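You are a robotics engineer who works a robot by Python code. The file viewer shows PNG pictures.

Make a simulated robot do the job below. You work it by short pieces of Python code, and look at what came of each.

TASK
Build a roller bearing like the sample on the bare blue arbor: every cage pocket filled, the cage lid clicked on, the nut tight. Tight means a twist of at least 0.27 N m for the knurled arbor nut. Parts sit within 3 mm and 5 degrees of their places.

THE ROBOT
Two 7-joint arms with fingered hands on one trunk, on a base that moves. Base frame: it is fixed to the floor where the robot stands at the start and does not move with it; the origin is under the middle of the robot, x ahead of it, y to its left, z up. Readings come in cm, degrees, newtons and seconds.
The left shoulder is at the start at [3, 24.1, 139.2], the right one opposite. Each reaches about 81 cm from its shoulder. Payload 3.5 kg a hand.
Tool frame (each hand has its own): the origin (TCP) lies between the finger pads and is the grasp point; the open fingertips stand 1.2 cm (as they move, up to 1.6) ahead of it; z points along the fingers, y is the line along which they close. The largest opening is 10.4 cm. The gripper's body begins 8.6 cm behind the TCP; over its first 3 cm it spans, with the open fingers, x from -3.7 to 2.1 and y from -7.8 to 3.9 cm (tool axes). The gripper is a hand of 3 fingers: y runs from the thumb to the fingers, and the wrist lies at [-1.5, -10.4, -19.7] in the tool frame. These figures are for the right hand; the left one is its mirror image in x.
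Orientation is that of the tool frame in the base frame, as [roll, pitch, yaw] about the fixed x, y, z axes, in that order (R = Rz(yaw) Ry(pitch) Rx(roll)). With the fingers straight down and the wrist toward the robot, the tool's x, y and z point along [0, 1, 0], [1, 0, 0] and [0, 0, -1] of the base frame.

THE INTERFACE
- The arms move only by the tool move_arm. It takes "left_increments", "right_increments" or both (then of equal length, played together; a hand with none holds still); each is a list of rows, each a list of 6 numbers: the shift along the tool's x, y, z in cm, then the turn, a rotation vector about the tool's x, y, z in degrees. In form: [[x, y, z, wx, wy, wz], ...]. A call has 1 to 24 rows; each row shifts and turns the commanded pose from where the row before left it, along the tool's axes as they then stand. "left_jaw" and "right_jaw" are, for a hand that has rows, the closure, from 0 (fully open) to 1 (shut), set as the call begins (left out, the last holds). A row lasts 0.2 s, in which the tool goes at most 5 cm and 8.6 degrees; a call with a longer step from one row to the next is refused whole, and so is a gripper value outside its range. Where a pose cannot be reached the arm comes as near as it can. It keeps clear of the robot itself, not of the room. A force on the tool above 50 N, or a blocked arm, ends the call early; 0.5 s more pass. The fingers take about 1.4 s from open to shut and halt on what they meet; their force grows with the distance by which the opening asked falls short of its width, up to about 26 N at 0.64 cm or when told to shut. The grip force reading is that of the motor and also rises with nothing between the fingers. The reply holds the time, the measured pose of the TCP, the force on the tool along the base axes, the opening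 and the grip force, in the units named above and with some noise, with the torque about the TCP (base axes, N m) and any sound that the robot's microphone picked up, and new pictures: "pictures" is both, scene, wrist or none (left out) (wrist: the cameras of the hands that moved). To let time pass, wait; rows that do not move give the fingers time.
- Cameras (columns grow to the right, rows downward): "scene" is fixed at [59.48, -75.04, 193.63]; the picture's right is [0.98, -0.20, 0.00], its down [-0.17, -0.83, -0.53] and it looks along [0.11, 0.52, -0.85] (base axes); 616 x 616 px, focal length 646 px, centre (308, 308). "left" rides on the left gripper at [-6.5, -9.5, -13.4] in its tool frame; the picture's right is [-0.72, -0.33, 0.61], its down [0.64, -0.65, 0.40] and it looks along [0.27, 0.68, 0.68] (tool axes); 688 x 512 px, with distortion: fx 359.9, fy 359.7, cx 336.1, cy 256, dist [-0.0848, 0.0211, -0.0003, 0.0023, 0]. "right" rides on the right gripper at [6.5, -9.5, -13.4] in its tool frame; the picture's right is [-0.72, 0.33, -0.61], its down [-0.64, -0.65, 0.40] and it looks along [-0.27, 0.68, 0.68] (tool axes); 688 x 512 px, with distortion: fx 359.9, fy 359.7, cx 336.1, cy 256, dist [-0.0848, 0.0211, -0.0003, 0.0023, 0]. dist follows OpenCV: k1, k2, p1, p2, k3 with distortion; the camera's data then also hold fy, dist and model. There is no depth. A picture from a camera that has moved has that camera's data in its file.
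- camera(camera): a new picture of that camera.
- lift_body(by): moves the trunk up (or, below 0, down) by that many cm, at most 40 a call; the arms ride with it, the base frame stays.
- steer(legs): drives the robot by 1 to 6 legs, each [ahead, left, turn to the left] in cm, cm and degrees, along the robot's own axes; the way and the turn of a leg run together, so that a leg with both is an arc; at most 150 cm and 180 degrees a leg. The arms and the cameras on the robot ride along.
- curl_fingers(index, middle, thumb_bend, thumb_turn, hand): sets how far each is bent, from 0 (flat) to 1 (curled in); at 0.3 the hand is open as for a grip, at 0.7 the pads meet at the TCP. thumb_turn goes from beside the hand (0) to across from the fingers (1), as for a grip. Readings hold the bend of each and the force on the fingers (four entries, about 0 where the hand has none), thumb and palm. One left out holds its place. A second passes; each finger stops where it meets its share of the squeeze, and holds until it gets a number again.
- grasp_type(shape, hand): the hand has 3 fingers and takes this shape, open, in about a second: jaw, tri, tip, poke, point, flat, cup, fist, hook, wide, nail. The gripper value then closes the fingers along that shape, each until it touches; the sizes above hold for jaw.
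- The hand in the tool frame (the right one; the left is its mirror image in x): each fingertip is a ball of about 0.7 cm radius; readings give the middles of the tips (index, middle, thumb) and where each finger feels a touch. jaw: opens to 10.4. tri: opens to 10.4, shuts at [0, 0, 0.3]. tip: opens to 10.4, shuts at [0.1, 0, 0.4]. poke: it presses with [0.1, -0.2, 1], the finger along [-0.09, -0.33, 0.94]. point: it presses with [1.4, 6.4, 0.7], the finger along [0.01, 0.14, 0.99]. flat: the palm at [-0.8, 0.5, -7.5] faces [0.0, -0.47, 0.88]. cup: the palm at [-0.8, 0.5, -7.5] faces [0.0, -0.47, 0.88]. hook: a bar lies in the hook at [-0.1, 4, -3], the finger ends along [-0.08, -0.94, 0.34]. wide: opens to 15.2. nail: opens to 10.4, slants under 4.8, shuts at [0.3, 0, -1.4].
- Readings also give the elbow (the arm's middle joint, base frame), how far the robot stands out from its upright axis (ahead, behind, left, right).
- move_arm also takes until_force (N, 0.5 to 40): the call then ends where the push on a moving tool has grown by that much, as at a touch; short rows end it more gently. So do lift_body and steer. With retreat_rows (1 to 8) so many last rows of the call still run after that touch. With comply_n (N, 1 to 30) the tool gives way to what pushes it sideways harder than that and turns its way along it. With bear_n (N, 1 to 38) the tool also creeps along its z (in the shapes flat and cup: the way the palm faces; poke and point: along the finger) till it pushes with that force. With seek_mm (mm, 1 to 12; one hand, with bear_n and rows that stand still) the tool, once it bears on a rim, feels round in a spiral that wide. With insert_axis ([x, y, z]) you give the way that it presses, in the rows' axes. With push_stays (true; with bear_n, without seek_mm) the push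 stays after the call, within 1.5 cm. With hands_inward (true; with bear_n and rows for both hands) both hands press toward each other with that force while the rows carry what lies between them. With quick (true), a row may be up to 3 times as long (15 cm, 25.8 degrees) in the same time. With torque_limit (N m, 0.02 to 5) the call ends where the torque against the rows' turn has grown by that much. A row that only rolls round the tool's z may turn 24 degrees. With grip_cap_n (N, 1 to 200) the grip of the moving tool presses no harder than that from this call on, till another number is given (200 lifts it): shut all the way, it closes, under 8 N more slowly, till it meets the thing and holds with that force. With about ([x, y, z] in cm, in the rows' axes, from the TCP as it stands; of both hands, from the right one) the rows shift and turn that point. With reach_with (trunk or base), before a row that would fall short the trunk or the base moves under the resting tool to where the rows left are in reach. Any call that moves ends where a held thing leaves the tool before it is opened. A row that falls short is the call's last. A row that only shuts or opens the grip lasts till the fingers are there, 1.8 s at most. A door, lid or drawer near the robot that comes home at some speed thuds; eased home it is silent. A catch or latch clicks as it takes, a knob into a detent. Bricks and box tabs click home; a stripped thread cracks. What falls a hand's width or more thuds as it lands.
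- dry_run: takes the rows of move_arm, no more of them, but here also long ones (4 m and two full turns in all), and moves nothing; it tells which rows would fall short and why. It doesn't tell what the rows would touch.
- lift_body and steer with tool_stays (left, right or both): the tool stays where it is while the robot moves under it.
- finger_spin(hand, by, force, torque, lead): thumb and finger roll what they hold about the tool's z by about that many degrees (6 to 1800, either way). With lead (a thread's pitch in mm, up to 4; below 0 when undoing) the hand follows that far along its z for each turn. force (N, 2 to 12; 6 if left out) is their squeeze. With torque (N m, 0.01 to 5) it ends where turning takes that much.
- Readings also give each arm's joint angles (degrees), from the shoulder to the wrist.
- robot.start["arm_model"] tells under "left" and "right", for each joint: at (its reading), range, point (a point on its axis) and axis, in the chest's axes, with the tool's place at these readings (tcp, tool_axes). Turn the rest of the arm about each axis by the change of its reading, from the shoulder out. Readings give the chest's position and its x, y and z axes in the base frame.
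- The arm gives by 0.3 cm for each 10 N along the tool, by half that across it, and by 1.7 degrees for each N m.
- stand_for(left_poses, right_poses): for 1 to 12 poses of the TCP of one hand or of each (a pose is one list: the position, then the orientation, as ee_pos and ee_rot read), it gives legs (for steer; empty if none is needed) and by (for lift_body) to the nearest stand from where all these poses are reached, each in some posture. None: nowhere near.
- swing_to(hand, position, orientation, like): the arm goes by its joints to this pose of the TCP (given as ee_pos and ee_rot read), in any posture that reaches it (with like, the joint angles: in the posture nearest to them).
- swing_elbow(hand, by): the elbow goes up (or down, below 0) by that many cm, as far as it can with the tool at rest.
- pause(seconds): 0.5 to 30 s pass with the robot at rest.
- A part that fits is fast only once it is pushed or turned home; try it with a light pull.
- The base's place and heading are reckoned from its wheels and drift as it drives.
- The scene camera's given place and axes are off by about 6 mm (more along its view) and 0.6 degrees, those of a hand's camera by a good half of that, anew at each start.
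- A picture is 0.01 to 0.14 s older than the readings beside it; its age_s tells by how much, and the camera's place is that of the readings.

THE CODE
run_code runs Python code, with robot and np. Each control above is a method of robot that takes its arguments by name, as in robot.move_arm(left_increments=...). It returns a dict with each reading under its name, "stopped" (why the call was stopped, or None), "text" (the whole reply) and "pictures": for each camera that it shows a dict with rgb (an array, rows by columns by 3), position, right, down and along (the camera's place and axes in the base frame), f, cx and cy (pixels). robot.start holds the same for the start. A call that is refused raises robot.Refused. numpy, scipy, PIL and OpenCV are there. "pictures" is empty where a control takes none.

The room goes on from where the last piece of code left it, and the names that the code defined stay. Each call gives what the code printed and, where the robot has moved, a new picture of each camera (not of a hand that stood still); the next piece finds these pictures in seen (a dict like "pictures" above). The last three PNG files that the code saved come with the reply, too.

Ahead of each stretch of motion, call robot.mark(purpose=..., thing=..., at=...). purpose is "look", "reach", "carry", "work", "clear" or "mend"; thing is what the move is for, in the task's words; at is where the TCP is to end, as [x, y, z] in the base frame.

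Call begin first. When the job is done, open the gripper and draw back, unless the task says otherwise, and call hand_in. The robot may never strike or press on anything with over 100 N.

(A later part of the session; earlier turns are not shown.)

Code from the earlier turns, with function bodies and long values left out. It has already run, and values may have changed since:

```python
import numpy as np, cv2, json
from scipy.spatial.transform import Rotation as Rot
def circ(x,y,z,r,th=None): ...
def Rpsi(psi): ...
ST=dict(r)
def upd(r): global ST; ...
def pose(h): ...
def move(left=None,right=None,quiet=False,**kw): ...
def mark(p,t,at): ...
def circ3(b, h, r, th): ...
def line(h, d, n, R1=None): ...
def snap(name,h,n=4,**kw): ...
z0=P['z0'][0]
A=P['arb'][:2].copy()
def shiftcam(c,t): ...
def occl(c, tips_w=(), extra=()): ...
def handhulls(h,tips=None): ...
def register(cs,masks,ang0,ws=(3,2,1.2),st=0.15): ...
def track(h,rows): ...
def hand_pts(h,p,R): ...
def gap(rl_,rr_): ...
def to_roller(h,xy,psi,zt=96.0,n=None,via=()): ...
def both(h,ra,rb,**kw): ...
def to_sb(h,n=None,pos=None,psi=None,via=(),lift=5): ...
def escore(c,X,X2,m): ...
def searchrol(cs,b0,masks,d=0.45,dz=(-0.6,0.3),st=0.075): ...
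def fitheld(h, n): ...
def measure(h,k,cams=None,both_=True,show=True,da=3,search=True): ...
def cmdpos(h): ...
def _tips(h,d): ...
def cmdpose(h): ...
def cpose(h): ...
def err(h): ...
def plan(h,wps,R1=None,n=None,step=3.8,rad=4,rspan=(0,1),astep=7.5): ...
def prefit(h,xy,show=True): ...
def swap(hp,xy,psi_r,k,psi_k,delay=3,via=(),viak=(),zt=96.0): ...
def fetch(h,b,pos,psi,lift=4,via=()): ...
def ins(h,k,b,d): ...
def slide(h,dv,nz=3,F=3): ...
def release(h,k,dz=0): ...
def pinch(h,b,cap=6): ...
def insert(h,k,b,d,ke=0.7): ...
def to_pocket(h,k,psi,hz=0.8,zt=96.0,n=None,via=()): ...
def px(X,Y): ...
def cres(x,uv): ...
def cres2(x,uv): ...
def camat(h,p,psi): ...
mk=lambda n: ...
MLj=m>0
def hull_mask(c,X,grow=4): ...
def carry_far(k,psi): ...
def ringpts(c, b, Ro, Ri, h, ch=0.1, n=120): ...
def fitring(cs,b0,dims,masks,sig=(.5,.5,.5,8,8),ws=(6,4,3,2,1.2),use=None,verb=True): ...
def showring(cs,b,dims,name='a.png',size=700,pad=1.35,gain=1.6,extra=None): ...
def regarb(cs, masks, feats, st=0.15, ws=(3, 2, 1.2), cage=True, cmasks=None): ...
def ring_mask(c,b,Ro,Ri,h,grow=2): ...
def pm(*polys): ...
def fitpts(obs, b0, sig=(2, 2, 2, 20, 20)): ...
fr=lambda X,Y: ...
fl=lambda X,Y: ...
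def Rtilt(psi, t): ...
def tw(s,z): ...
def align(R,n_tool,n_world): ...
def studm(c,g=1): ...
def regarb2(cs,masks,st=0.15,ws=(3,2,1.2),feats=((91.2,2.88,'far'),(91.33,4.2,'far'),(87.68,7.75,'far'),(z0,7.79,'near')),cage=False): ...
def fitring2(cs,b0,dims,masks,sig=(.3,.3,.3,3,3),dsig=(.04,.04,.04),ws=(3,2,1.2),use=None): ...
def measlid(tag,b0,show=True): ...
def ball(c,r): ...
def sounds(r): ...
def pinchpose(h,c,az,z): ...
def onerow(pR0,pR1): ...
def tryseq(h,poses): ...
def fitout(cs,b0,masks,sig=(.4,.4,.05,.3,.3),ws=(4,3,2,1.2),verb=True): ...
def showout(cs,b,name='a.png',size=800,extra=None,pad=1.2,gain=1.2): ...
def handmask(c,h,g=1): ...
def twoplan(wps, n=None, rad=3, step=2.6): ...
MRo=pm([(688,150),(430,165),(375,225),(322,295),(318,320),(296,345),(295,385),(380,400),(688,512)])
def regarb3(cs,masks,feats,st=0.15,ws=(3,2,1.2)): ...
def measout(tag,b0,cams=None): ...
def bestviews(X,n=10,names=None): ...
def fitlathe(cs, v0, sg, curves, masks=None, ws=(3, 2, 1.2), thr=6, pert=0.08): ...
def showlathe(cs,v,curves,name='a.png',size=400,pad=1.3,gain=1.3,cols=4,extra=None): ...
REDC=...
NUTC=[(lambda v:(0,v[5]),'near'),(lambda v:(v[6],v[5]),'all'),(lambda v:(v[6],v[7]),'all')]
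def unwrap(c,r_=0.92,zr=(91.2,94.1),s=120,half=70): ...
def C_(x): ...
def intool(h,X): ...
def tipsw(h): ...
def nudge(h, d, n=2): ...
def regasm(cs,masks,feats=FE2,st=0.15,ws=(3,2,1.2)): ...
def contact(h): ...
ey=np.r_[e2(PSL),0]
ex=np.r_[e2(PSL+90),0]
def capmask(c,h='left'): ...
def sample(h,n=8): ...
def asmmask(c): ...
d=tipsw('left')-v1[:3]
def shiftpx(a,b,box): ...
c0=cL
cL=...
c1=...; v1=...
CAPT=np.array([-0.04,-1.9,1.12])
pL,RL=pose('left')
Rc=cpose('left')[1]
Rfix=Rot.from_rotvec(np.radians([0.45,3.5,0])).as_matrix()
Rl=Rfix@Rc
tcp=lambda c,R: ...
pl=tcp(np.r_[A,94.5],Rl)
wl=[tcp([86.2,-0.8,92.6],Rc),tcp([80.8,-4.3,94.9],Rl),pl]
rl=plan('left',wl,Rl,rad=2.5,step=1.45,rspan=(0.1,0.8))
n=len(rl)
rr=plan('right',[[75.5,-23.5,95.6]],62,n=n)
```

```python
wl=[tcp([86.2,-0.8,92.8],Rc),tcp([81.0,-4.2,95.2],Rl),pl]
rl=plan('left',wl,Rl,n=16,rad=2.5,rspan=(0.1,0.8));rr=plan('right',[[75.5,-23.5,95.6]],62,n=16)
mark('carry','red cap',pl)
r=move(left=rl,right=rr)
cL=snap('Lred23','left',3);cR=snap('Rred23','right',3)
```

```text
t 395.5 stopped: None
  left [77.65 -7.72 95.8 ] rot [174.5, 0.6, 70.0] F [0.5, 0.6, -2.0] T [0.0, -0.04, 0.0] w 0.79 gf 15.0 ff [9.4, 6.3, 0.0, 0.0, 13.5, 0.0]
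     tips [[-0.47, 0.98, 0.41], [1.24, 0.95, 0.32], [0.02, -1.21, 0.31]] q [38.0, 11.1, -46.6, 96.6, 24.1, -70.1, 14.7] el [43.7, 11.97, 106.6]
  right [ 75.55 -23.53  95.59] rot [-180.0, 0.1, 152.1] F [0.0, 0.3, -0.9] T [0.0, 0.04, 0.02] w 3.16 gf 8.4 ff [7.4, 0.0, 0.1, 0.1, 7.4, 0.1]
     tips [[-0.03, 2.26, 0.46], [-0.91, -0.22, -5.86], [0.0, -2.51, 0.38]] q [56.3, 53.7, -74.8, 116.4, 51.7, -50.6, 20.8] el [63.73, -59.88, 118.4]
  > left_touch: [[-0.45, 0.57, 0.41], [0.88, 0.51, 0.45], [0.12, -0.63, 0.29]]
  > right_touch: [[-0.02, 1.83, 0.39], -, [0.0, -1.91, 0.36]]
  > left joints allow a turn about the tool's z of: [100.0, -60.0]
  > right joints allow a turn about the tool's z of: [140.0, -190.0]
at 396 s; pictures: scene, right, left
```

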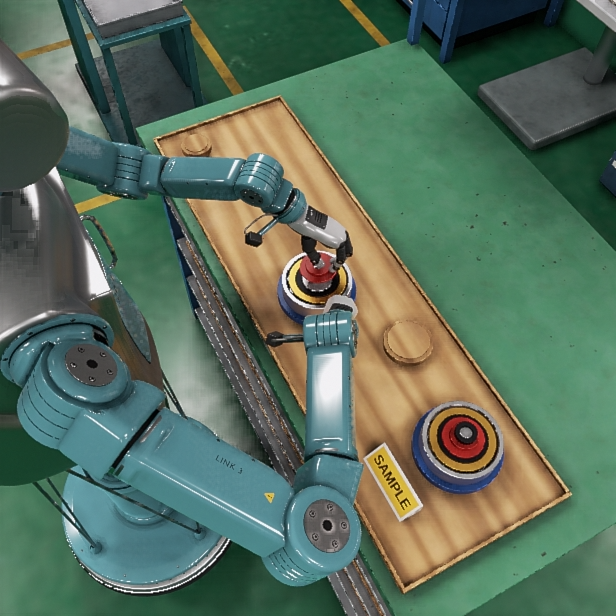

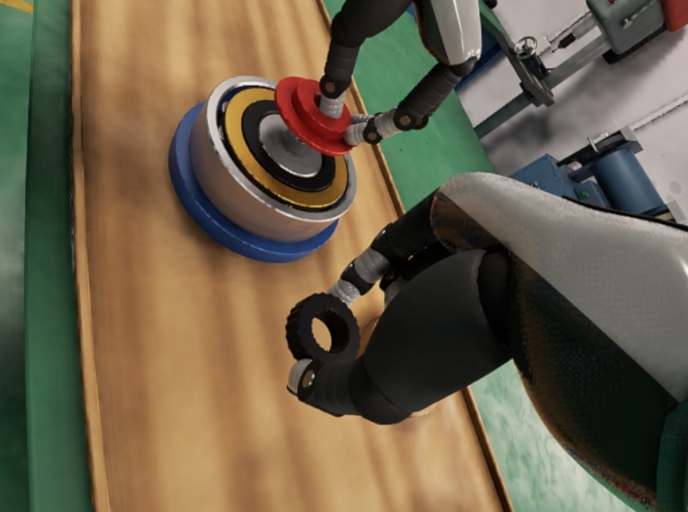

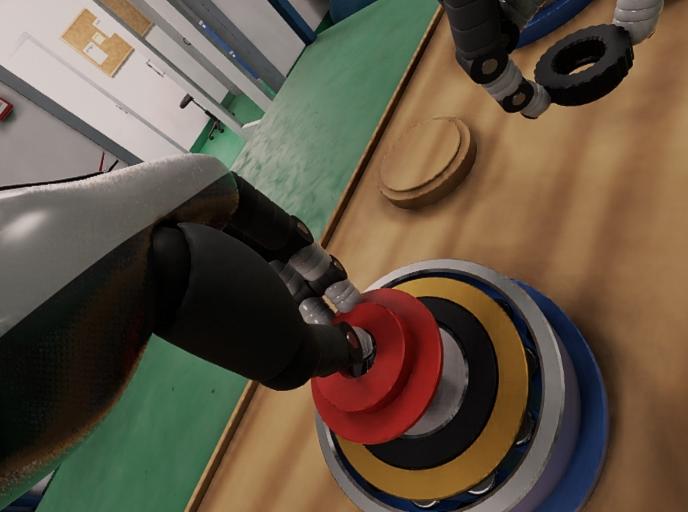

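```python
FE3=((91.2,2.88,'all'),(91.16,5.5,'all'),(91.16,6.78,'all'),(87.68,7.75,'near'),(z0,7.79,'near'))
def lathemask(c,v,g=2): return hull_mask(c,np.vstack([circ3(v,h,r_,np.linspace(0,6.28,40)) for h,r_ in ((0,3.55),(0.35,3.55),(1.2,2.4))]),g)
def meascap(cL,cR):
    pL,RL=pose('left');g=np.r_[pL+RL@CAPT,0,0,3.5,0.33,2.37,1.17,1.03]
    mL=capmask(cL)|MLj;mR=capmask(cR)|handmask(cR,'left')|MRo
    cs,ts=regasm([cL,cR],[mL|lathemask(cL,g,4)|studm(cL),mR|lathemask(cR,g,4)|studm(cR)],FE3)
    g[:3]+=ts[0]
    v,cc=fitlathe(cs,g,[.4,.4,.4,5,5,.005,.01,.005,.01,.01],REDC,masks=[mL,mR],ws=(4,2.5,1.5),pert=0.02)
    print('cap underside centre',v[:3].round(2),'off',(v[:2]-A).round(2),'tilt',v[3:5].round(1),'err',err('left').round(2))
    showlathe(cc,v,REDC,size=800,pad=2.1,gain=1.3,extra=np.vstack([circ(*A,z,r_) for z,r_,sd in FE3]+[circ(*A,93.86,0.85)]))
    return v
vc=meascap(cL,cR)
```

```text
reg [0.036 0.064 0.059] [16, 65, 47, 31, 26] 0.52
reg [ 0.032  0.012 -0.054] [55, 68, 96, 77, 81] 0.36
fit [76.14 -7.05 94.37  0.23 -1.84  3.5   0.33  2.37  1.17  1.03] n 253 med 0.37
cap underside centre [76.14 -7.05 94.37] off [0.19 0.33] tilt [ 0.2 -1.8] err [ 0.    0.16 -0.03]
at 396 s; pictures: scene, a.png
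```

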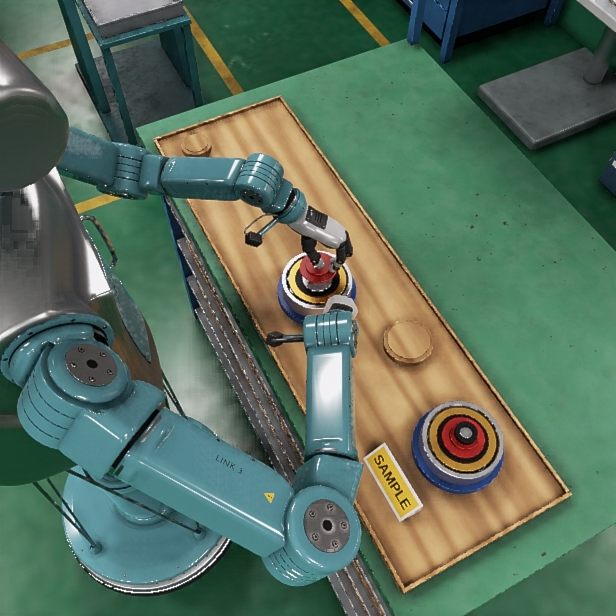

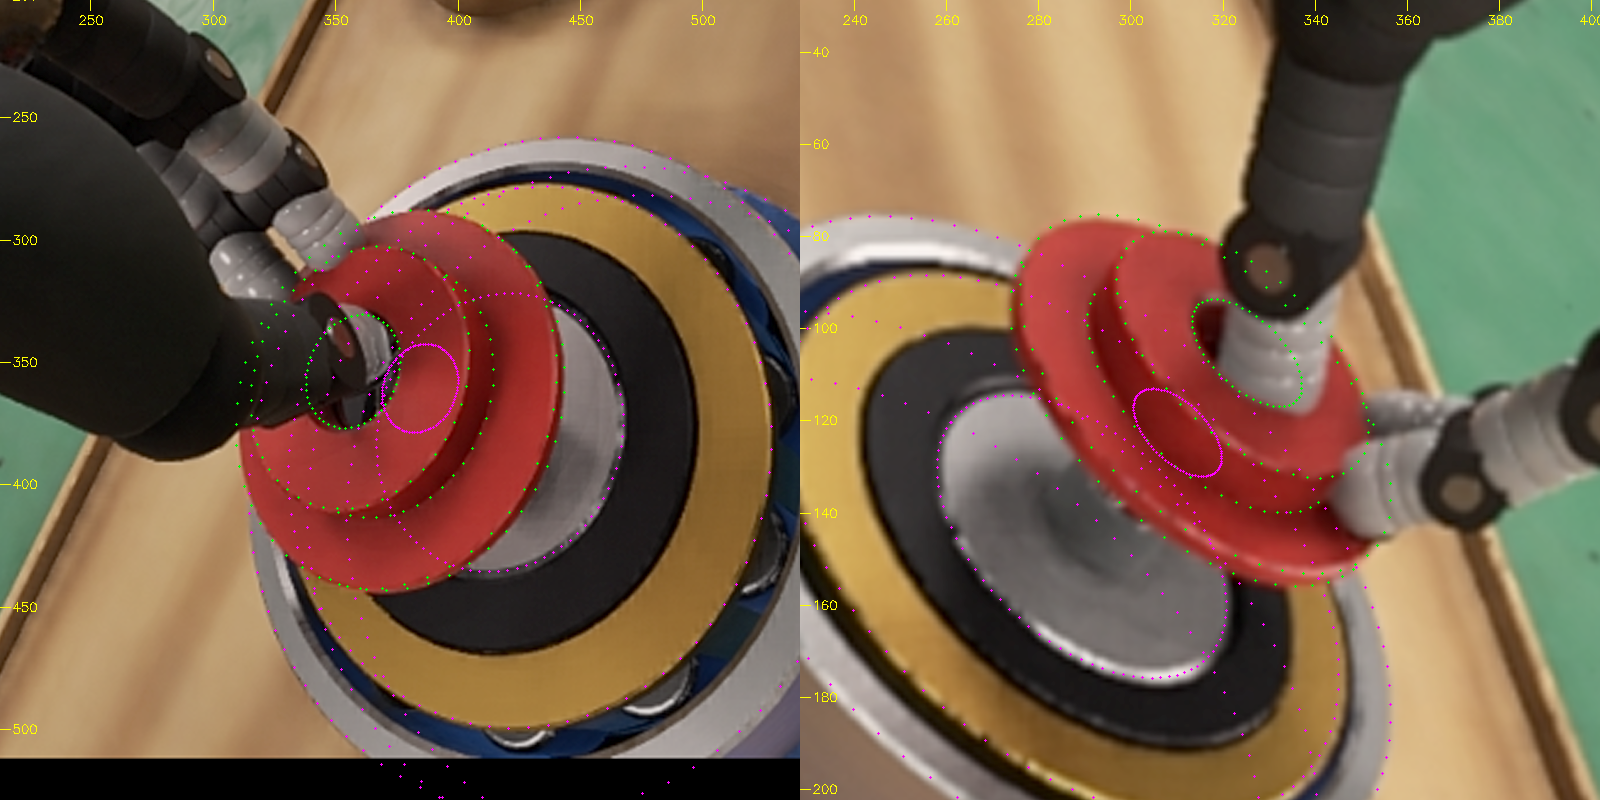

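```python
def capmove(v,z,n=3,ktilt=1.0):
    p,R=pose('left');Rf=Rot.from_rotvec(-ktilt*np.radians([v[3],v[4],0])).as_matrix()
    c=p+R@CAPT;d=np.r_[A-v[:2],z-v[2]]
    pn=c+d-Rf@R@CAPT
    return line('left',pn-p+0.7*err('left'),n,Rf@R),pn
rows,pn=capmove(vc,94.0)
mark('carry','red cap',pn)
r=move(left=rows)
cL=snap('Lred24','left',3);cR=snap('Rred24','right',3)
vc=meascap(cL,cR)
```

```text
t 396.7 stopped: None
  left [77.6  -8.11 95.4 ] rot [176.0, 1.5, 70.1] F [0.3, 0.7, -1.8] T [-0.04, 0.0, 0.02] w 0.75 gf 14.7 ff [9.3, 5.3, 0.0, 0.0, 13.2, 0.0]
     tips [[-0.47, 0.98, 0.41], [1.12, 0.97, 0.34], [-0.06, -1.18, 0.35]] q [38.4, 10.4, -46.7, 95.2, 24.9, -70.6, 14.6] el [43.86, 11.53, 106.62]
  > left_touch: [[-0.51, 0.5, 0.41], [1.03, 0.47, 0.4], [-0.04, -0.63, 0.36]]
  > right_touch: [[0.14, 1.74, 0.37], -, [0.12, -1.89, 0.31]]
  > left joints allow a turn about the tool's z of: [100.0, -70.0]
reg [0.074 0.062 0.062] [7, 66, 54, 30, 28] 0.47
reg [ 0.023  0.002 -0.036] [47, 69, 92, 71, 82] 0.36
fit [76.03 -7.38 93.93  0.21 -2.04  3.5   0.32  2.37  1.17  1.03] n 259 med 0.37
cap underside centre [76.03 -7.38 93.93] off [ 0.08 -0.  ] tilt [ 0.2 -2. ] err [ 0.12 -0.03 -0.02]
at 397 s; pictures: scene, left, a.png
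```

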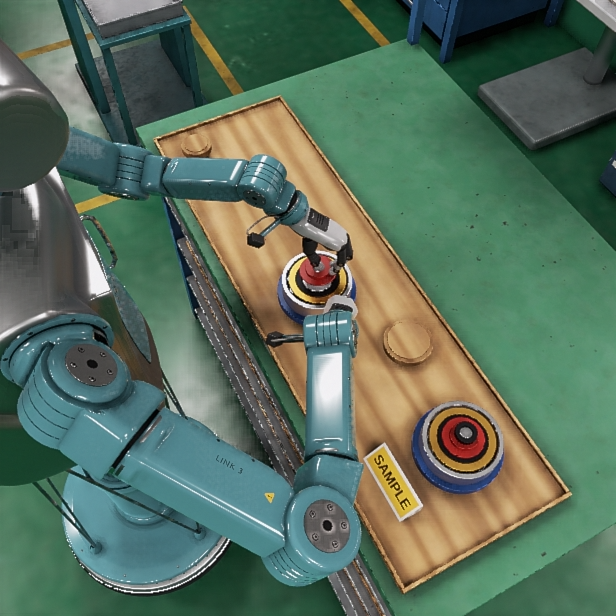

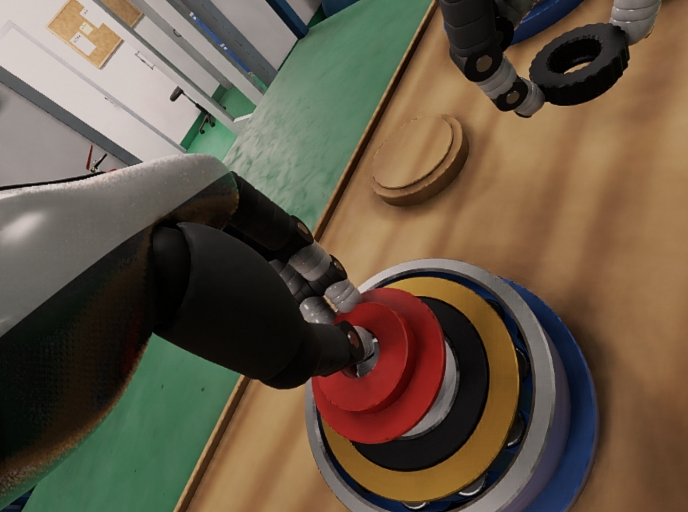

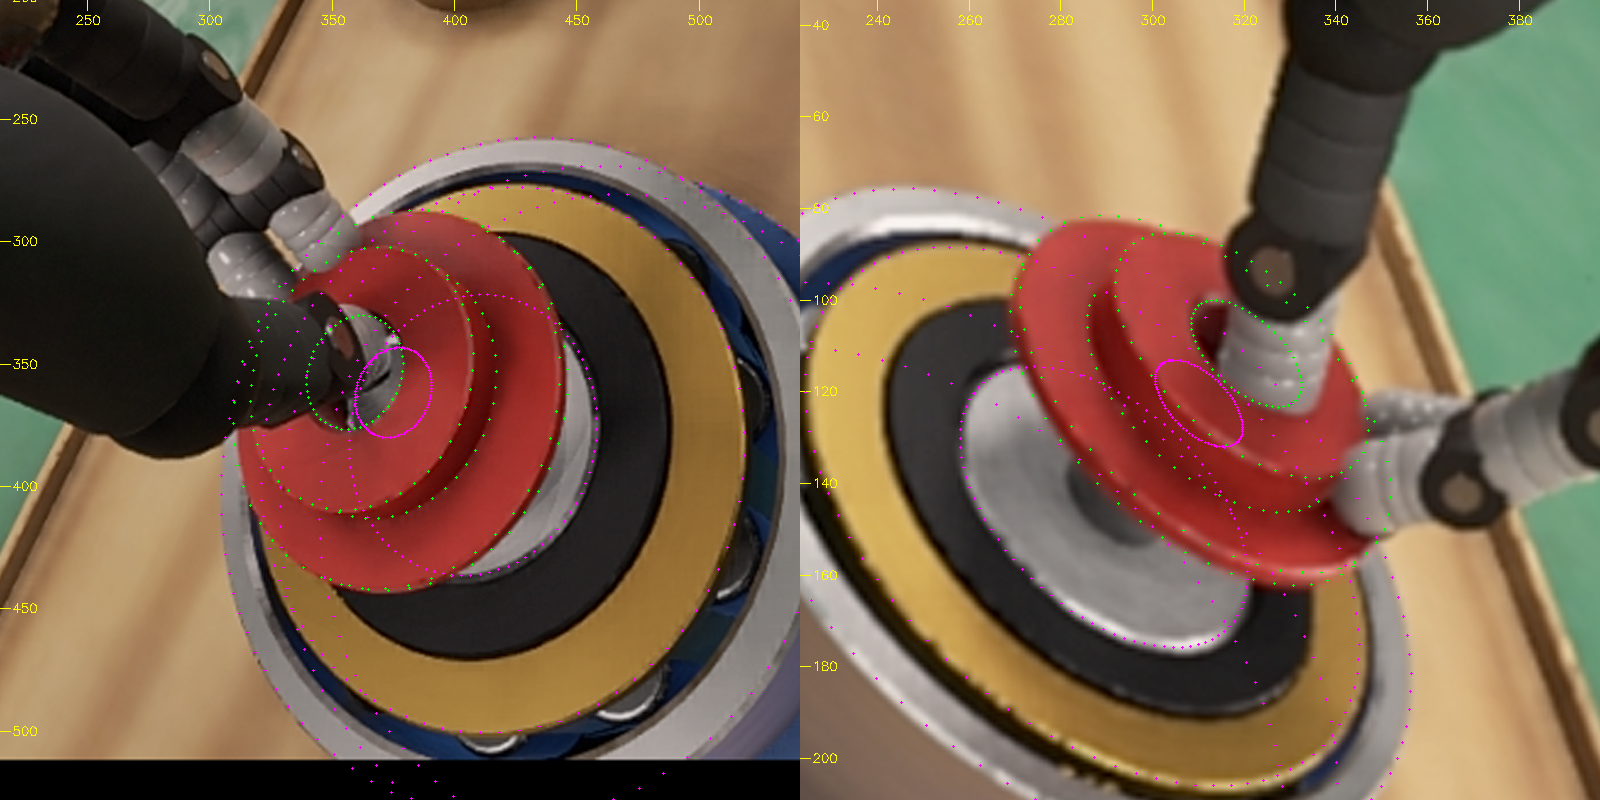

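```python
mark('carry','red cap',pose('left')[0]+[0,0,-0.35])
r=move(left=np.vstack([line('left',[-0.02,0,-0.25],2),np.zeros((2,6))]),bear_n=1.5)
print(contact('left'))
CAPT=np.array([-0.04,-1.88,1.25])
cL=snap('Lred25','left',2);cR=snap('Rred25','right',2)
vc=meascap(cL,cR)
```

```text
t 397.6 stopped: None
  left [77.51 -8.16 95.28] rot [176.0, 1.5, 70.1] F [-0.4, -0.1, 1.9] T [-0.01, -0.01, -0.02] w 0.75 gf 14.9 ff [10.1, 5.7, 0.1, 0.0, 18.5, 0.0]
     tips [[-0.47, 0.98, 0.41], [1.12, 0.97, 0.34], [-0.06, -1.18, 0.35]] q [38.2, 10.5, -46.7, 95.1, 24.8, -70.3, 14.5] el [43.82, 11.62, 106.26]
  > left_mean force: [0.8, -0.54, 1.32]
  > left_touch: [[-0.45, 0.6, 0.49], [1.01, 0.52, 0.41], [0.01, -0.98, 0.48]]
  > right_mean force: [0.02, -0.21, -0.84]
  > right_touch: [[-0.01, 1.77, 0.37], -, [0.13, -1.9, 0.24]]
  > left joints allow a turn about the tool's z of: [100.0, -60.0]
[[0.02, -0.38, 0.08], [-0.11, -0.45, 0.07], [0.07, 0.2, 0.13]]
reg [0.067 0.081 0.019] [19, 30, 43, 7, 11] 0.51
reg [ 0.02  -0.002 -0.013] [42, 65, 90, 72, 81] 0.37
fit [75.96 -7.44 93.79  0.01 -1.77  3.5   0.33  2.37  1.17  1.03] n 252 med 0.34
cap underside centre [75.96 -7.44 93.79] off [ 0.01 -0.06] tilt [ 0.  -1.8] err [ 0.02 -0.15  0.17]
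at 398 s; pictures: scene, a.png
```

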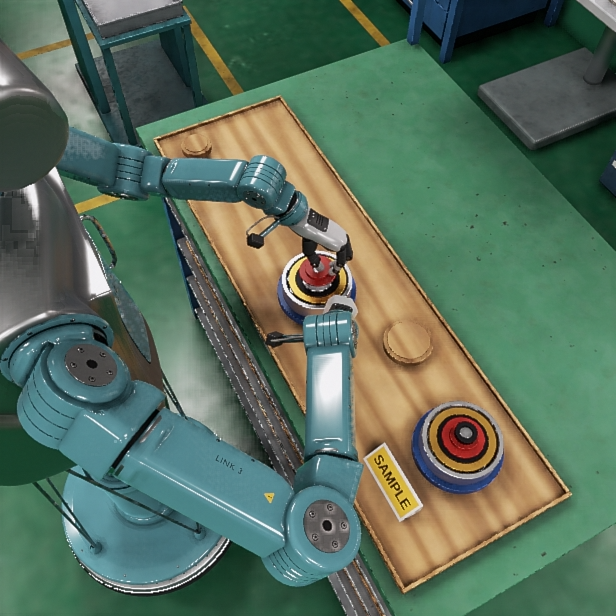

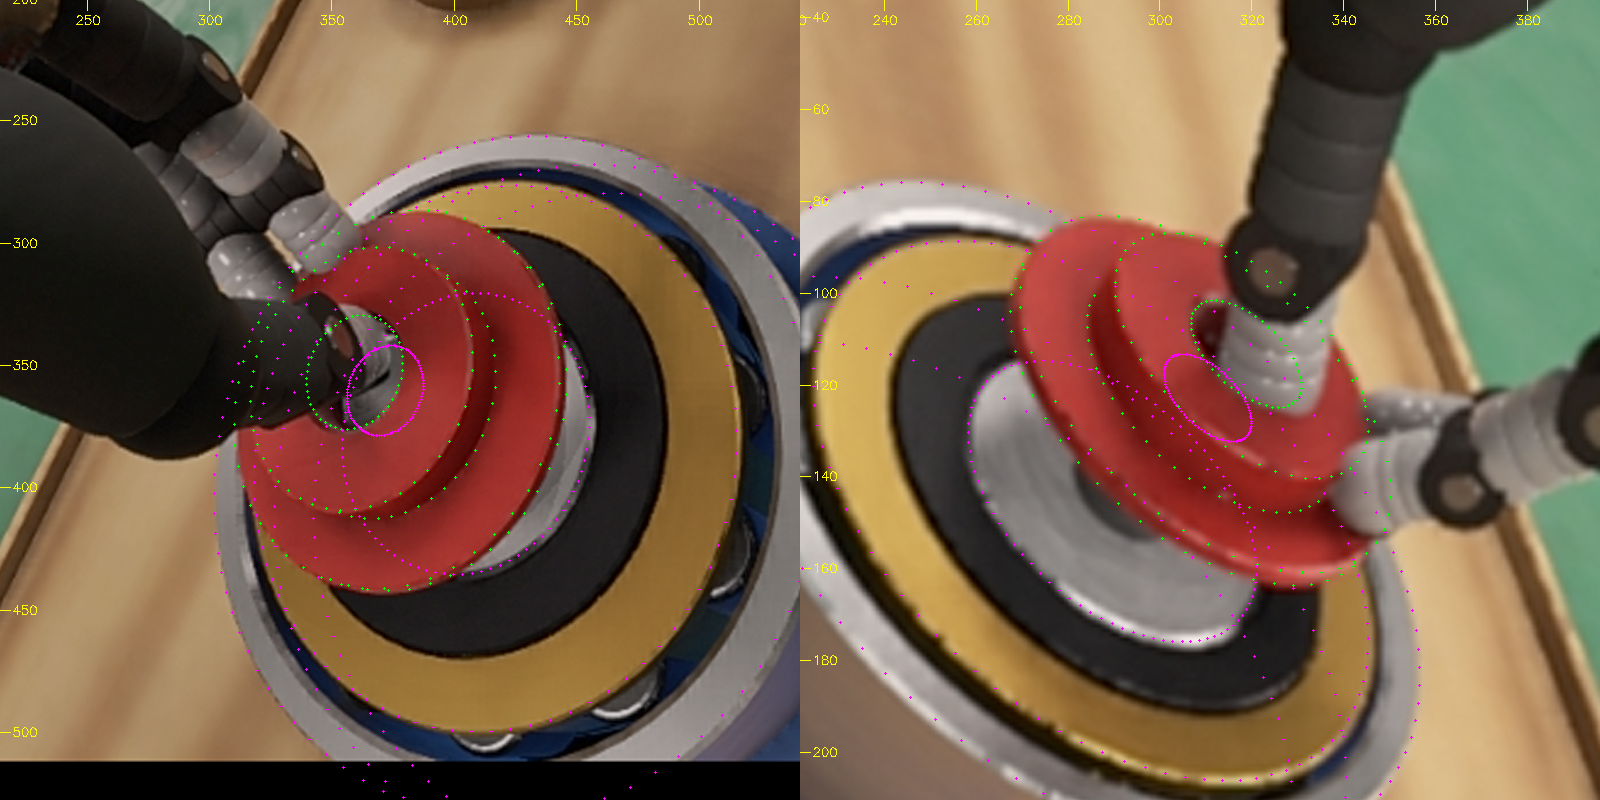

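```python
mark('clear','red cap',pose('left')[0])
r=move(left=np.zeros((2,6)),left_jaw=0.84)
cL=snap('Lred26','left',2);cR=snap('Rred26','right',2)
```

```text
t 399.0 stopped: None
  left [77.53 -8.17 95.29] rot [176.0, 1.5, 70.1] F [0.9, -0.6, 3.1] T [0.01, 0.05, -0.01] w 1.62 gf 0.0 ff [0.0, 0.0, 0.0, 0.0, 3.3, 0.0]
     tips [[-0.66, 1.42, 0.42], [1.14, 1.39, 0.4], [-0.05, -1.59, 0.34]] q [38.3, 10.4, -46.7, 95.0, 24.9, -70.4, 14.5] el [43.82, 11.62, 106.26]
  > left_mean force: [0.76, -0.09, 2.57]
  > left_touch: [-, -, [-0.34, -1.91, 1.25]]
  > right_mean force: [0.16, -0.09, -1.01]
  > right_touch: [[-0.02, 1.86, 0.45], -, [-0.04, -1.92, 0.33]]
  > left joints allow a turn about the tool's z of: [100.0, -60.0]
at 399 s; pictures: scene, left
```

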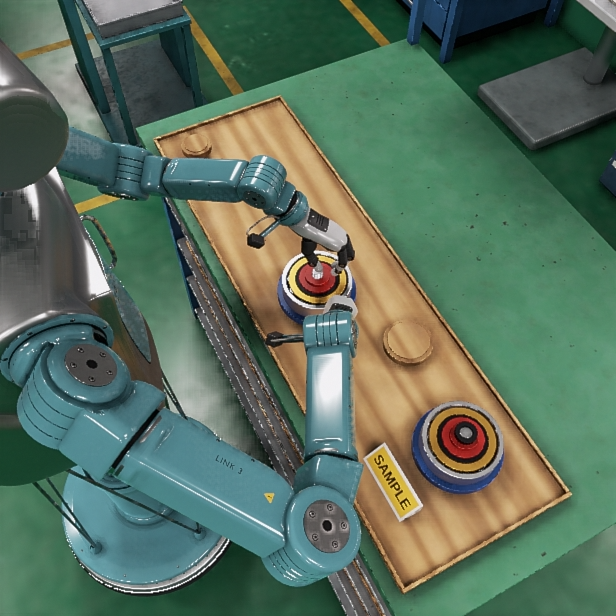

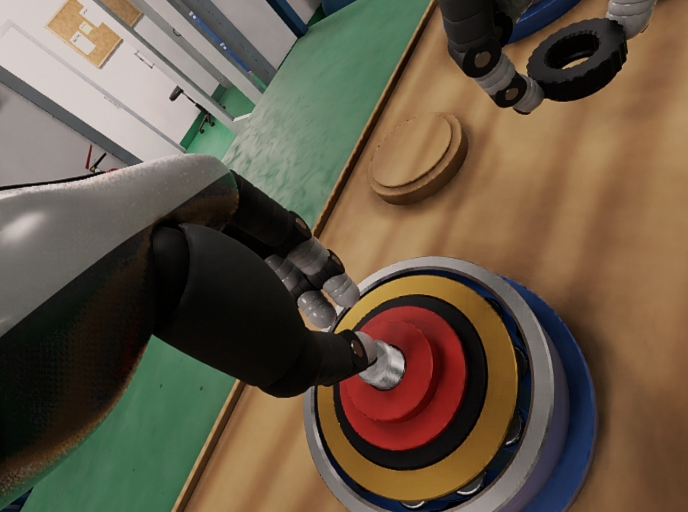

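```python
g=np.r_[A,91.48,0,0,3.5,0.33,2.37,1.17,1.03]
mL=capmask(cL)|MLj;mR=capmask(cR)|handmask(cR,'left')|MRo
cs,ts=regasm([cL,cR],[mL|lathemask(cL,g,4)|studm(cL),mR|lathemask(cR,g,4)|studm(cR)],FE3[1:])
v,cc=fitlathe(cs,g,[.4,.4,.4,5,5,.005,.01,.005,.01,.01],[REDC[i] for i in (0,1,2,4)],masks=[mL|studm(cL),mR|studm(cR)],ws=(4,2.5,1.5),pert=0.02)
print('off',v[:2]-A,'flange top',v[2]+v[6],'boss top',v[2]+v[8])
showlathe(cc,v,REDC,size=800,pad=1.7,gain=1.3,extra=circ(*A,93.86,0.85))
```

```text
reg [ 0.105  0.128 -0.171] [62, 21, 24, 20] 0.3
reg [ 0.034  0.008 -0.041] [81, 100, 72, 81] 0.36
fit [75.9  -7.35 91.48  1.58 -0.21  3.5   0.33  2.37  1.17  1.03] n 225 med 0.36
off [-0.052  0.027] flange top 91.8082965780653 boss top 92.65017080677924
at 399 s; pictures: a.png
```

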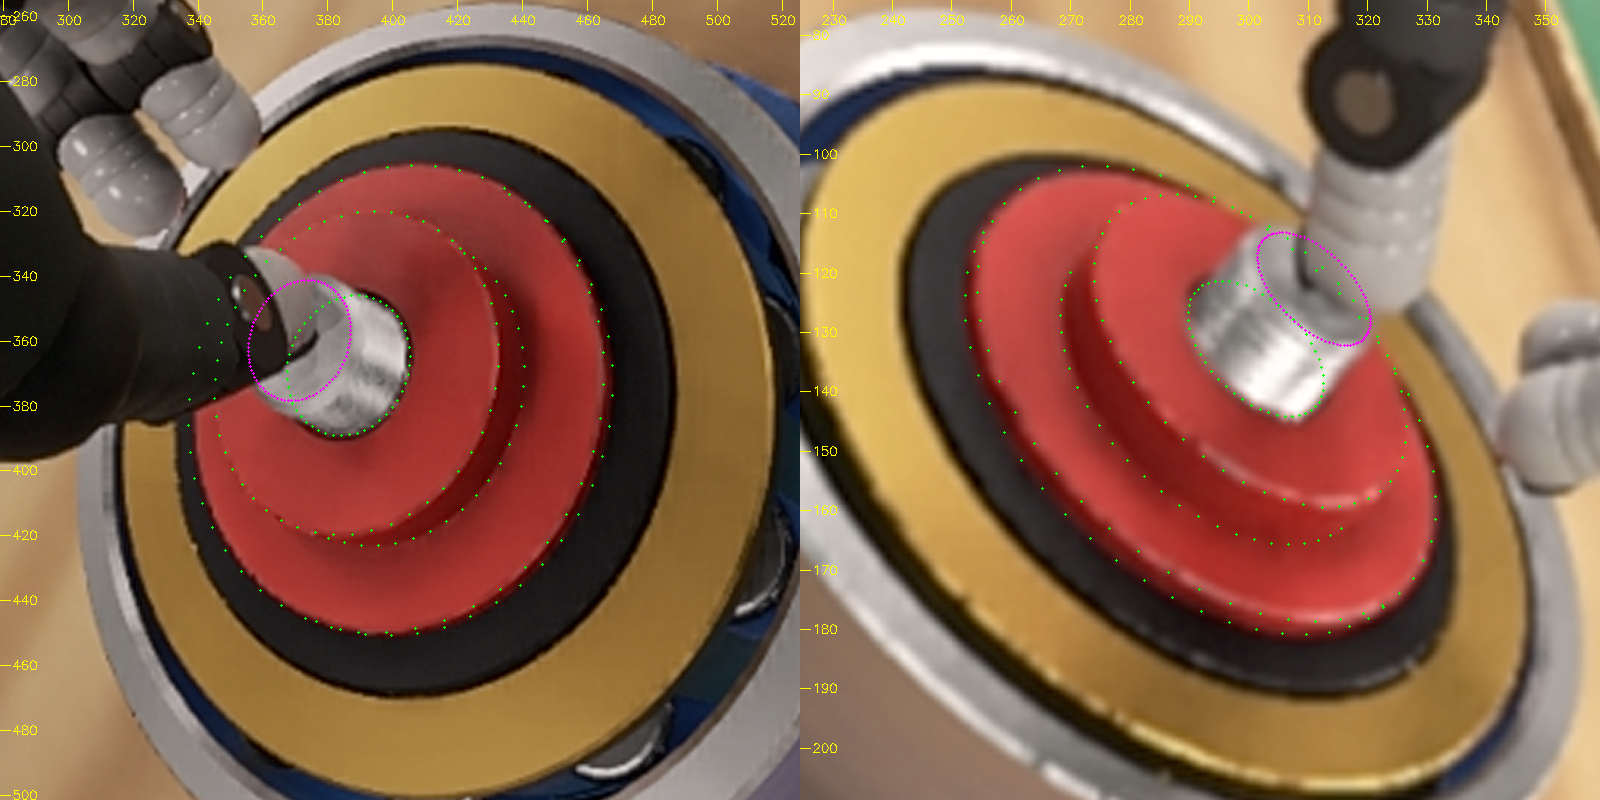

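```python
NUTT=np.array([-0.04,0.02,1.2]);PSN=62
pr=np.r_[A,94.45]-Rpsi(PSN)@NUTT
p0=pose('left')[0];q0=pose('right')[0]
wl=[p0+[0,0.2,2.0],[71,3,97.3],[69.2,6.8,96.2]];wr=[q0+[0,3,0.8],pr+[0,-2.5,0.8],pr]
rl=plan('left',wl,-40,n=9,rad=2.5,rspan=(0.1,0.9));rr=np.vstack([np.zeros((2,6)),plan('right',wr,PSN,n=9,rad=2)])
print(gap(rl,rr));print(np.round([p for p,R in track('left',rl)],1));print(np.round([p for p,R in track('right',rr)],1))
print(robot.dry_run(left_increments=np.vstack([rl,np.zeros((2,6))]).tolist(),right_increments=rr.tolist())['text'][:100])
```

```text
[ 7.1  8.   9.5 10.2 10.  10.  10.2  9.6  8.   6.8  6.4]
[[77.5 -8.2 96.1]
 [77.  -7.3 97.3]
 [75.6 -4.9 97.5]
 [74.2 -2.5 97.5]
 [72.8 -0.2 97.5]
 [71.4  2.2 97.4]
 [70.1  4.6 97. ]
 [69.4  6.1 96.5]
 [69.2  6.6 96.4]]
[[ 75.5 -23.5  95.6]
 [ 75.5 -23.5  95.6]
 [ 75.5 -22.9  95.8]
 [ 75.6 -21.3  96.2]
 [ 75.6 -18.9  96.4]
 [ 75.7 -16.5  96.4]
 [ 75.8 -14.1  96.4]
 [ 75.9 -11.7  96.4]
 [ 75.9  -9.3  96.2]
 [ 75.9  -7.9  95.8]
 [ 75.9  -7.4  95.6]]
every row is in reach
left fingertips at the last pose, as now bent (base frame): [[69.9, 5.4, 95.8]
at 399 s; pictures: scene
```

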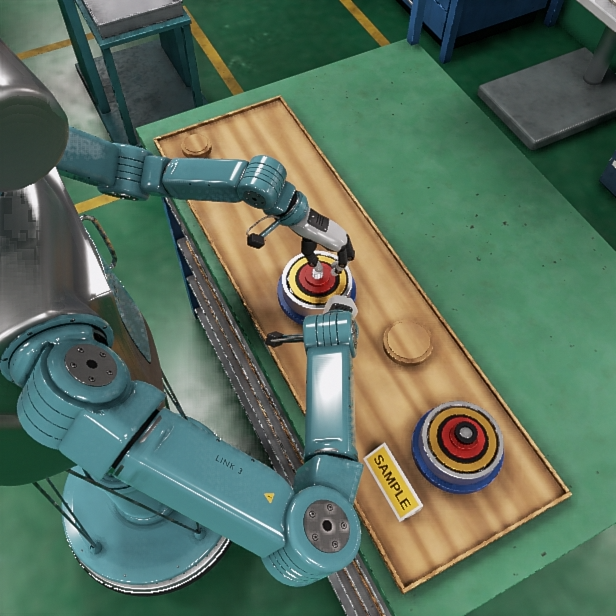

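```python
mark('carry','arbor nut',pr)
r=move(left=rl,right=rr)
def tipmask(c,h='right'):
    p,R=pose(h);t=p+np.array(ST[h+'_fingertips'])@R.T;up=-R[:,2];y=R[:,1]
    return (hull_mask(c,np.vstack([ball(t[0],0.75),ball(t[0]+2*up+1.8*y,0.9),ball(t[0]+5*up+2.5*y,1.1)]),1),
            hull_mask(c,np.vstack([ball(t[2],0.85),ball(t[2]+2*up-0.8*y,1.05),ball(t[2]+4*up-1.4*y,1.4)]),1))
FE4=((91.16,5.5,'all'),(91.16,6.78,'all'),(87.68,7.75,'near'),(z0,7.79,'near'),(91.8,3.48,'far'))
def nutmask(c,v,g=2): return hull_mask(c,np.vstack([circ3(v,h,1.9,np.linspace(0,6.28,40)) for h in (0,1.2)]),g)
def measnut(cL,cR,g=None,show=True):
    pR,RR=pose('right')
    if g is None: g=np.r_[pR+RR@NUTT,0,0,1.86,1.18,1.08]
    iL,tL=tipmask(cL);iR,tR=tipmask(cR)
    base=[MLj|handmask(cL,'left')|iL|tL,MRo|iR|tR]
    cs,ts=regasm([cL,cR],[m|nutmask(c,g,4)|studm(c) for m,c in zip(base,(cL,cR))],FE4)
    g=g.copy();g[:3]+=ts[1]
    v,cc=fitlathe(cs,g,[.4,.4,.4,5,5,.01,.02,.03],NUTC,masks=[MLj|iL,tR],ws=(4,2.5,1.5),thr=4,pert=0.02)
    print('nut underside centre',v[:3].round(2),'off',(v[:2]-A).round(2),'tilt',v[3:5].round(1),'top',(v[2]+v[6]).round(2),'err',err('right').round(2),'in tool',intool('right',v[:3]-ts[1]).round(2))
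    if show: showlathe(cc,v,NUTC,size=800,pad=2.3,gain=1.6,extra=np.vstack([circ(*A,93.86,0.85),circ(*A,92.66,2.36)]))
    return v
cL=snap('Lnut5','left',3);cR=snap('Rnut5','right',3)
vn=measnut(cL,cR)
```

```text
t 401.7 stopped: None
  left [69.05  6.66 96.29] rot [-179.8, 0.0, 50.1] F [0.5, 0.1, 0.2] T [-0.04, -0.02, 0.0] w 1.58 gf 0.0 ff [0.1, 0.1, 0.0, 0.0, 0.0, 0.0]
     tips [[-0.63, 1.47, 0.39], [1.09, 1.42, 0.37], [0.0, -1.78, 0.29]] q [35.9, 38.5, -38.7, 105.9, 60.4, -69.9, -15.8] el [36.55, 23.88, 110.61]
  right [75.84 -7.45 95.65] rot [-180.0, 0.1, 152.1] F [0.2, -0.2, -1.9] T [-0.03, 0.04, 0.01] w 3.16 gf 7.6 ff [7.3, 0.0, 0.0, 0.0, 7.2, 0.0]
     tips [[-0.03, 2.26, 0.46], [-0.91, -0.22, -5.86], [0.07, -2.5, 0.32]] q [61.7, 23.5, -76.4, 96.2, 44.9, -59.3, 27.7] el [67.65, -44.79, 115.7]
  > right_touch: [[0.03, 1.76, 0.49], -, [0.07, -1.96, 0.32]]
  > left joints allow a turn about the tool's z of: [170.0, -100.0]
  > right joints allow a turn about the tool's z of: [140.0, -100.0]
reg [ 0.111 -0.021 -0.031] [105, 89, 51, 79, 23] 0.38
reg [ 0.093  0.078 -0.131] [92, 58, 46, 51, 10] 0.48
fit [75.9  -7.4  94.64 -0.77 -0.4   1.86  1.18  1.04] n 266 med 0.52
nut underside centre [75.9  -7.4  94.64] off [-0.05 -0.01] tilt [-0.8 -0.4] top 95.83 err [-0.08 -0.06 -0.05] in tool [ 0.02 -0.04  0.88]
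at 402 s; pictures: scene, right, left, a.png
```

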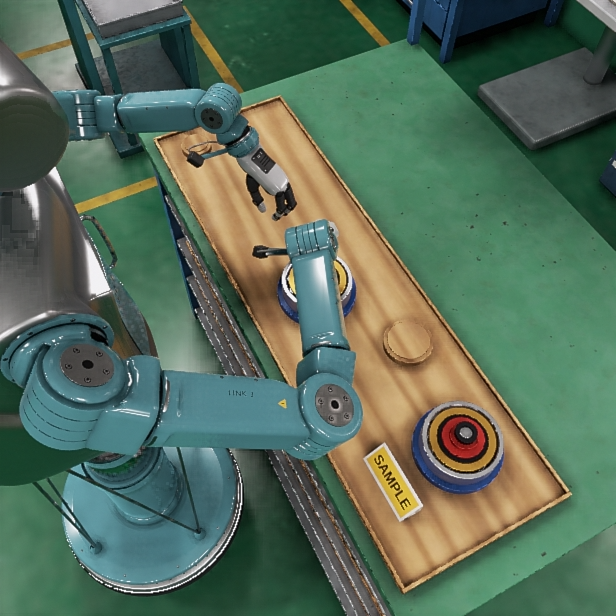

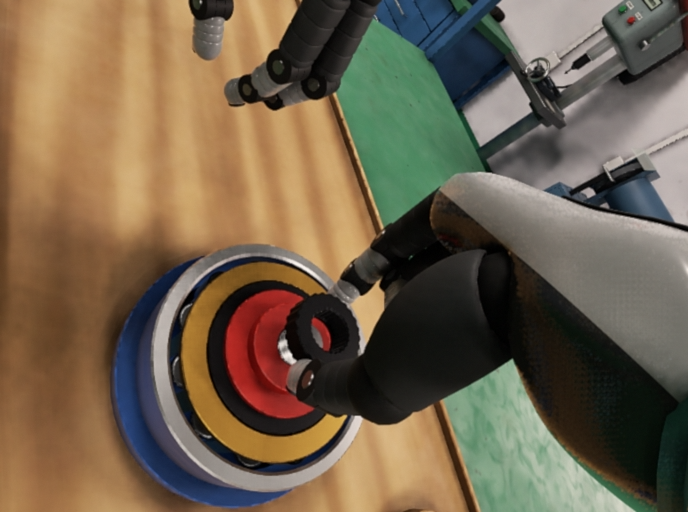

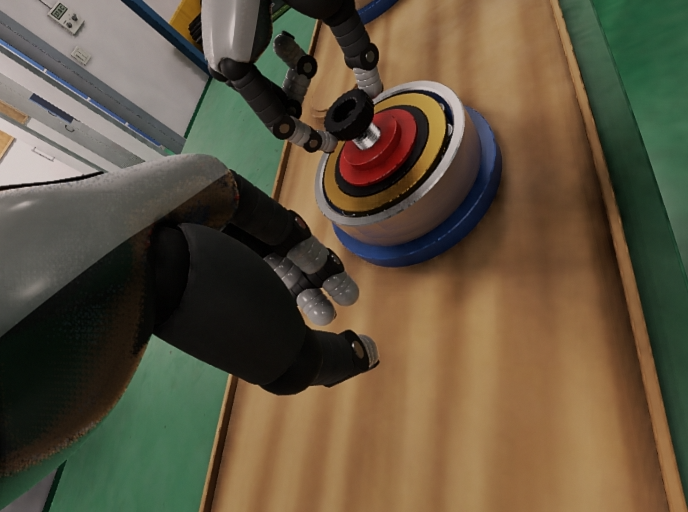

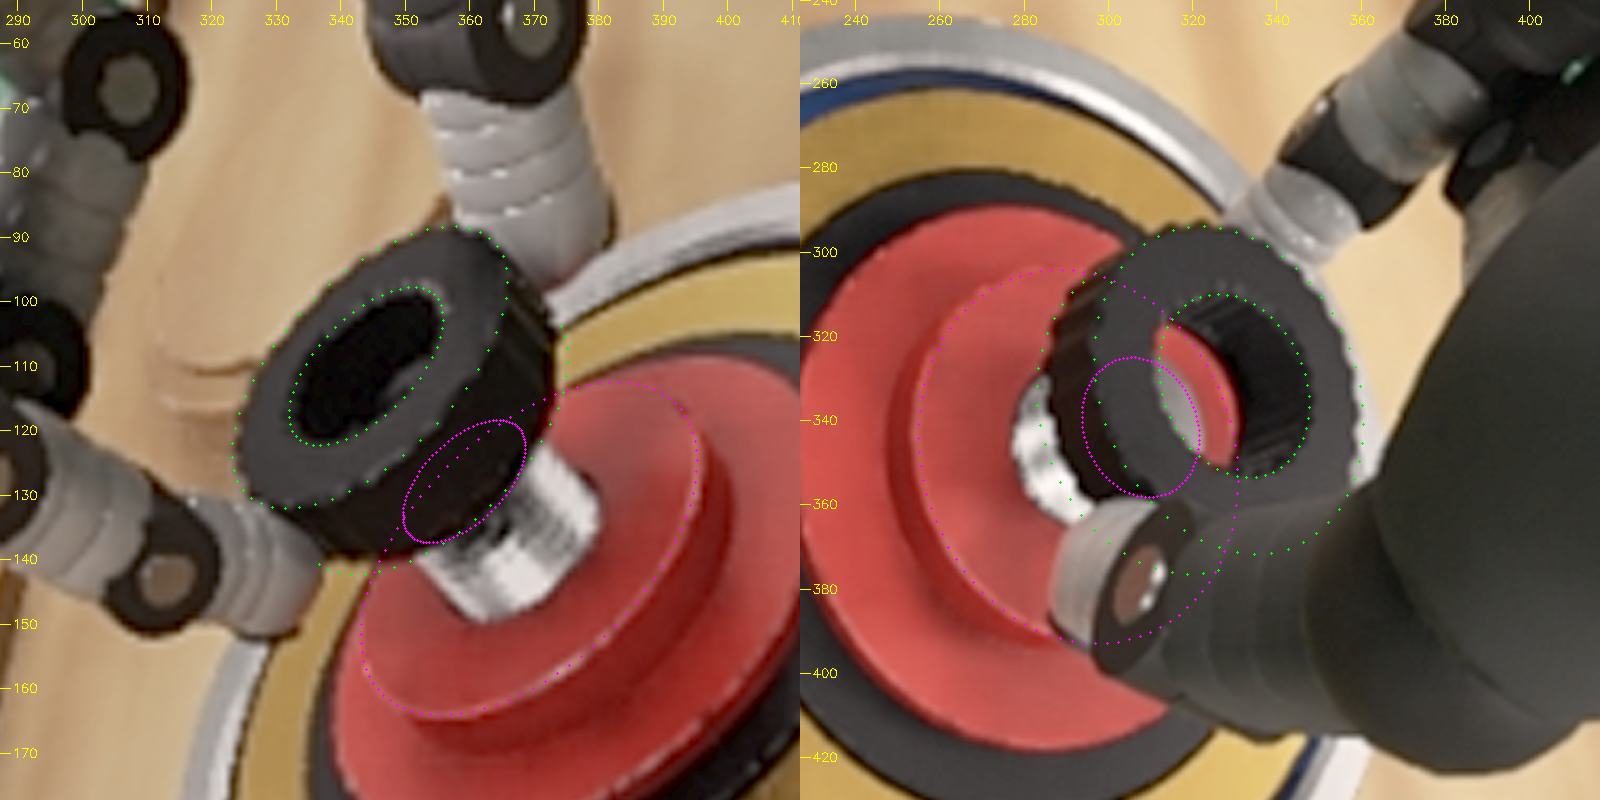

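```python
NUTT=np.array([0.02,-0.04,0.88])
mark('carry','arbor nut',pose('right')[0]+[0,0,-0.7])
d=np.r_[A-vn[:2],-0.3]
r=move(right=np.vstack([nudge('right',d,2),np.zeros((4,6))]),bear_n=3)
cL=snap('Lnut6','left',3);cR=snap('Rnut6','right',3)
vn=measnut(cL,cR)
```

```text
t 403.3 stopped: None
  right [75.96 -7.46 94.73] rot [179.9, 0.1, 152.1] F [0.8, -0.9, 2.8] T [0.01, -0.01, 0.01] w 3.16 gf 7.7 ff [7.8, 0.1, 0.0, 0.1, 7.6, 0.0]
     tips [[-0.03, 2.26, 0.46], [-0.91, -0.22, -5.86], [0.07, -2.5, 0.32]] q [60.7, 23.3, -76.6, 95.3, 44.0, -58.0, 27.4] el [67.51, -44.89, 115.01]
  > left_mean force: [-0.02, 0.08, 0.06]
  > right_mean force: [1.36, 0.27, -0.06]
  > right_touch: [[0.08, 1.8, 0.39], -, [0.05, -1.93, 0.2]]
  > right joints allow a turn about the tool's z of: [140.0, -90.0]
reg [ 0.135  0.02  -0.033] [102, 80, 57, 79, 18] 0.39
reg [0.027 0.074 0.009] [66, 75, 43, 49, 11] 0.47
fit [76.06 -7.39 93.77  0.53 -1.97  1.86  1.17  1.06] n 270 med 0.53
nut underside centre [76.06 -7.39 93.77] off [ 0.11 -0.01] tilt [ 0.5 -2. ] top 94.94 err [ 0.04 -0.07  0.13] in tool [-0.07  0.03  0.97]
at 403 s; pictures: scene, right, a.png
```

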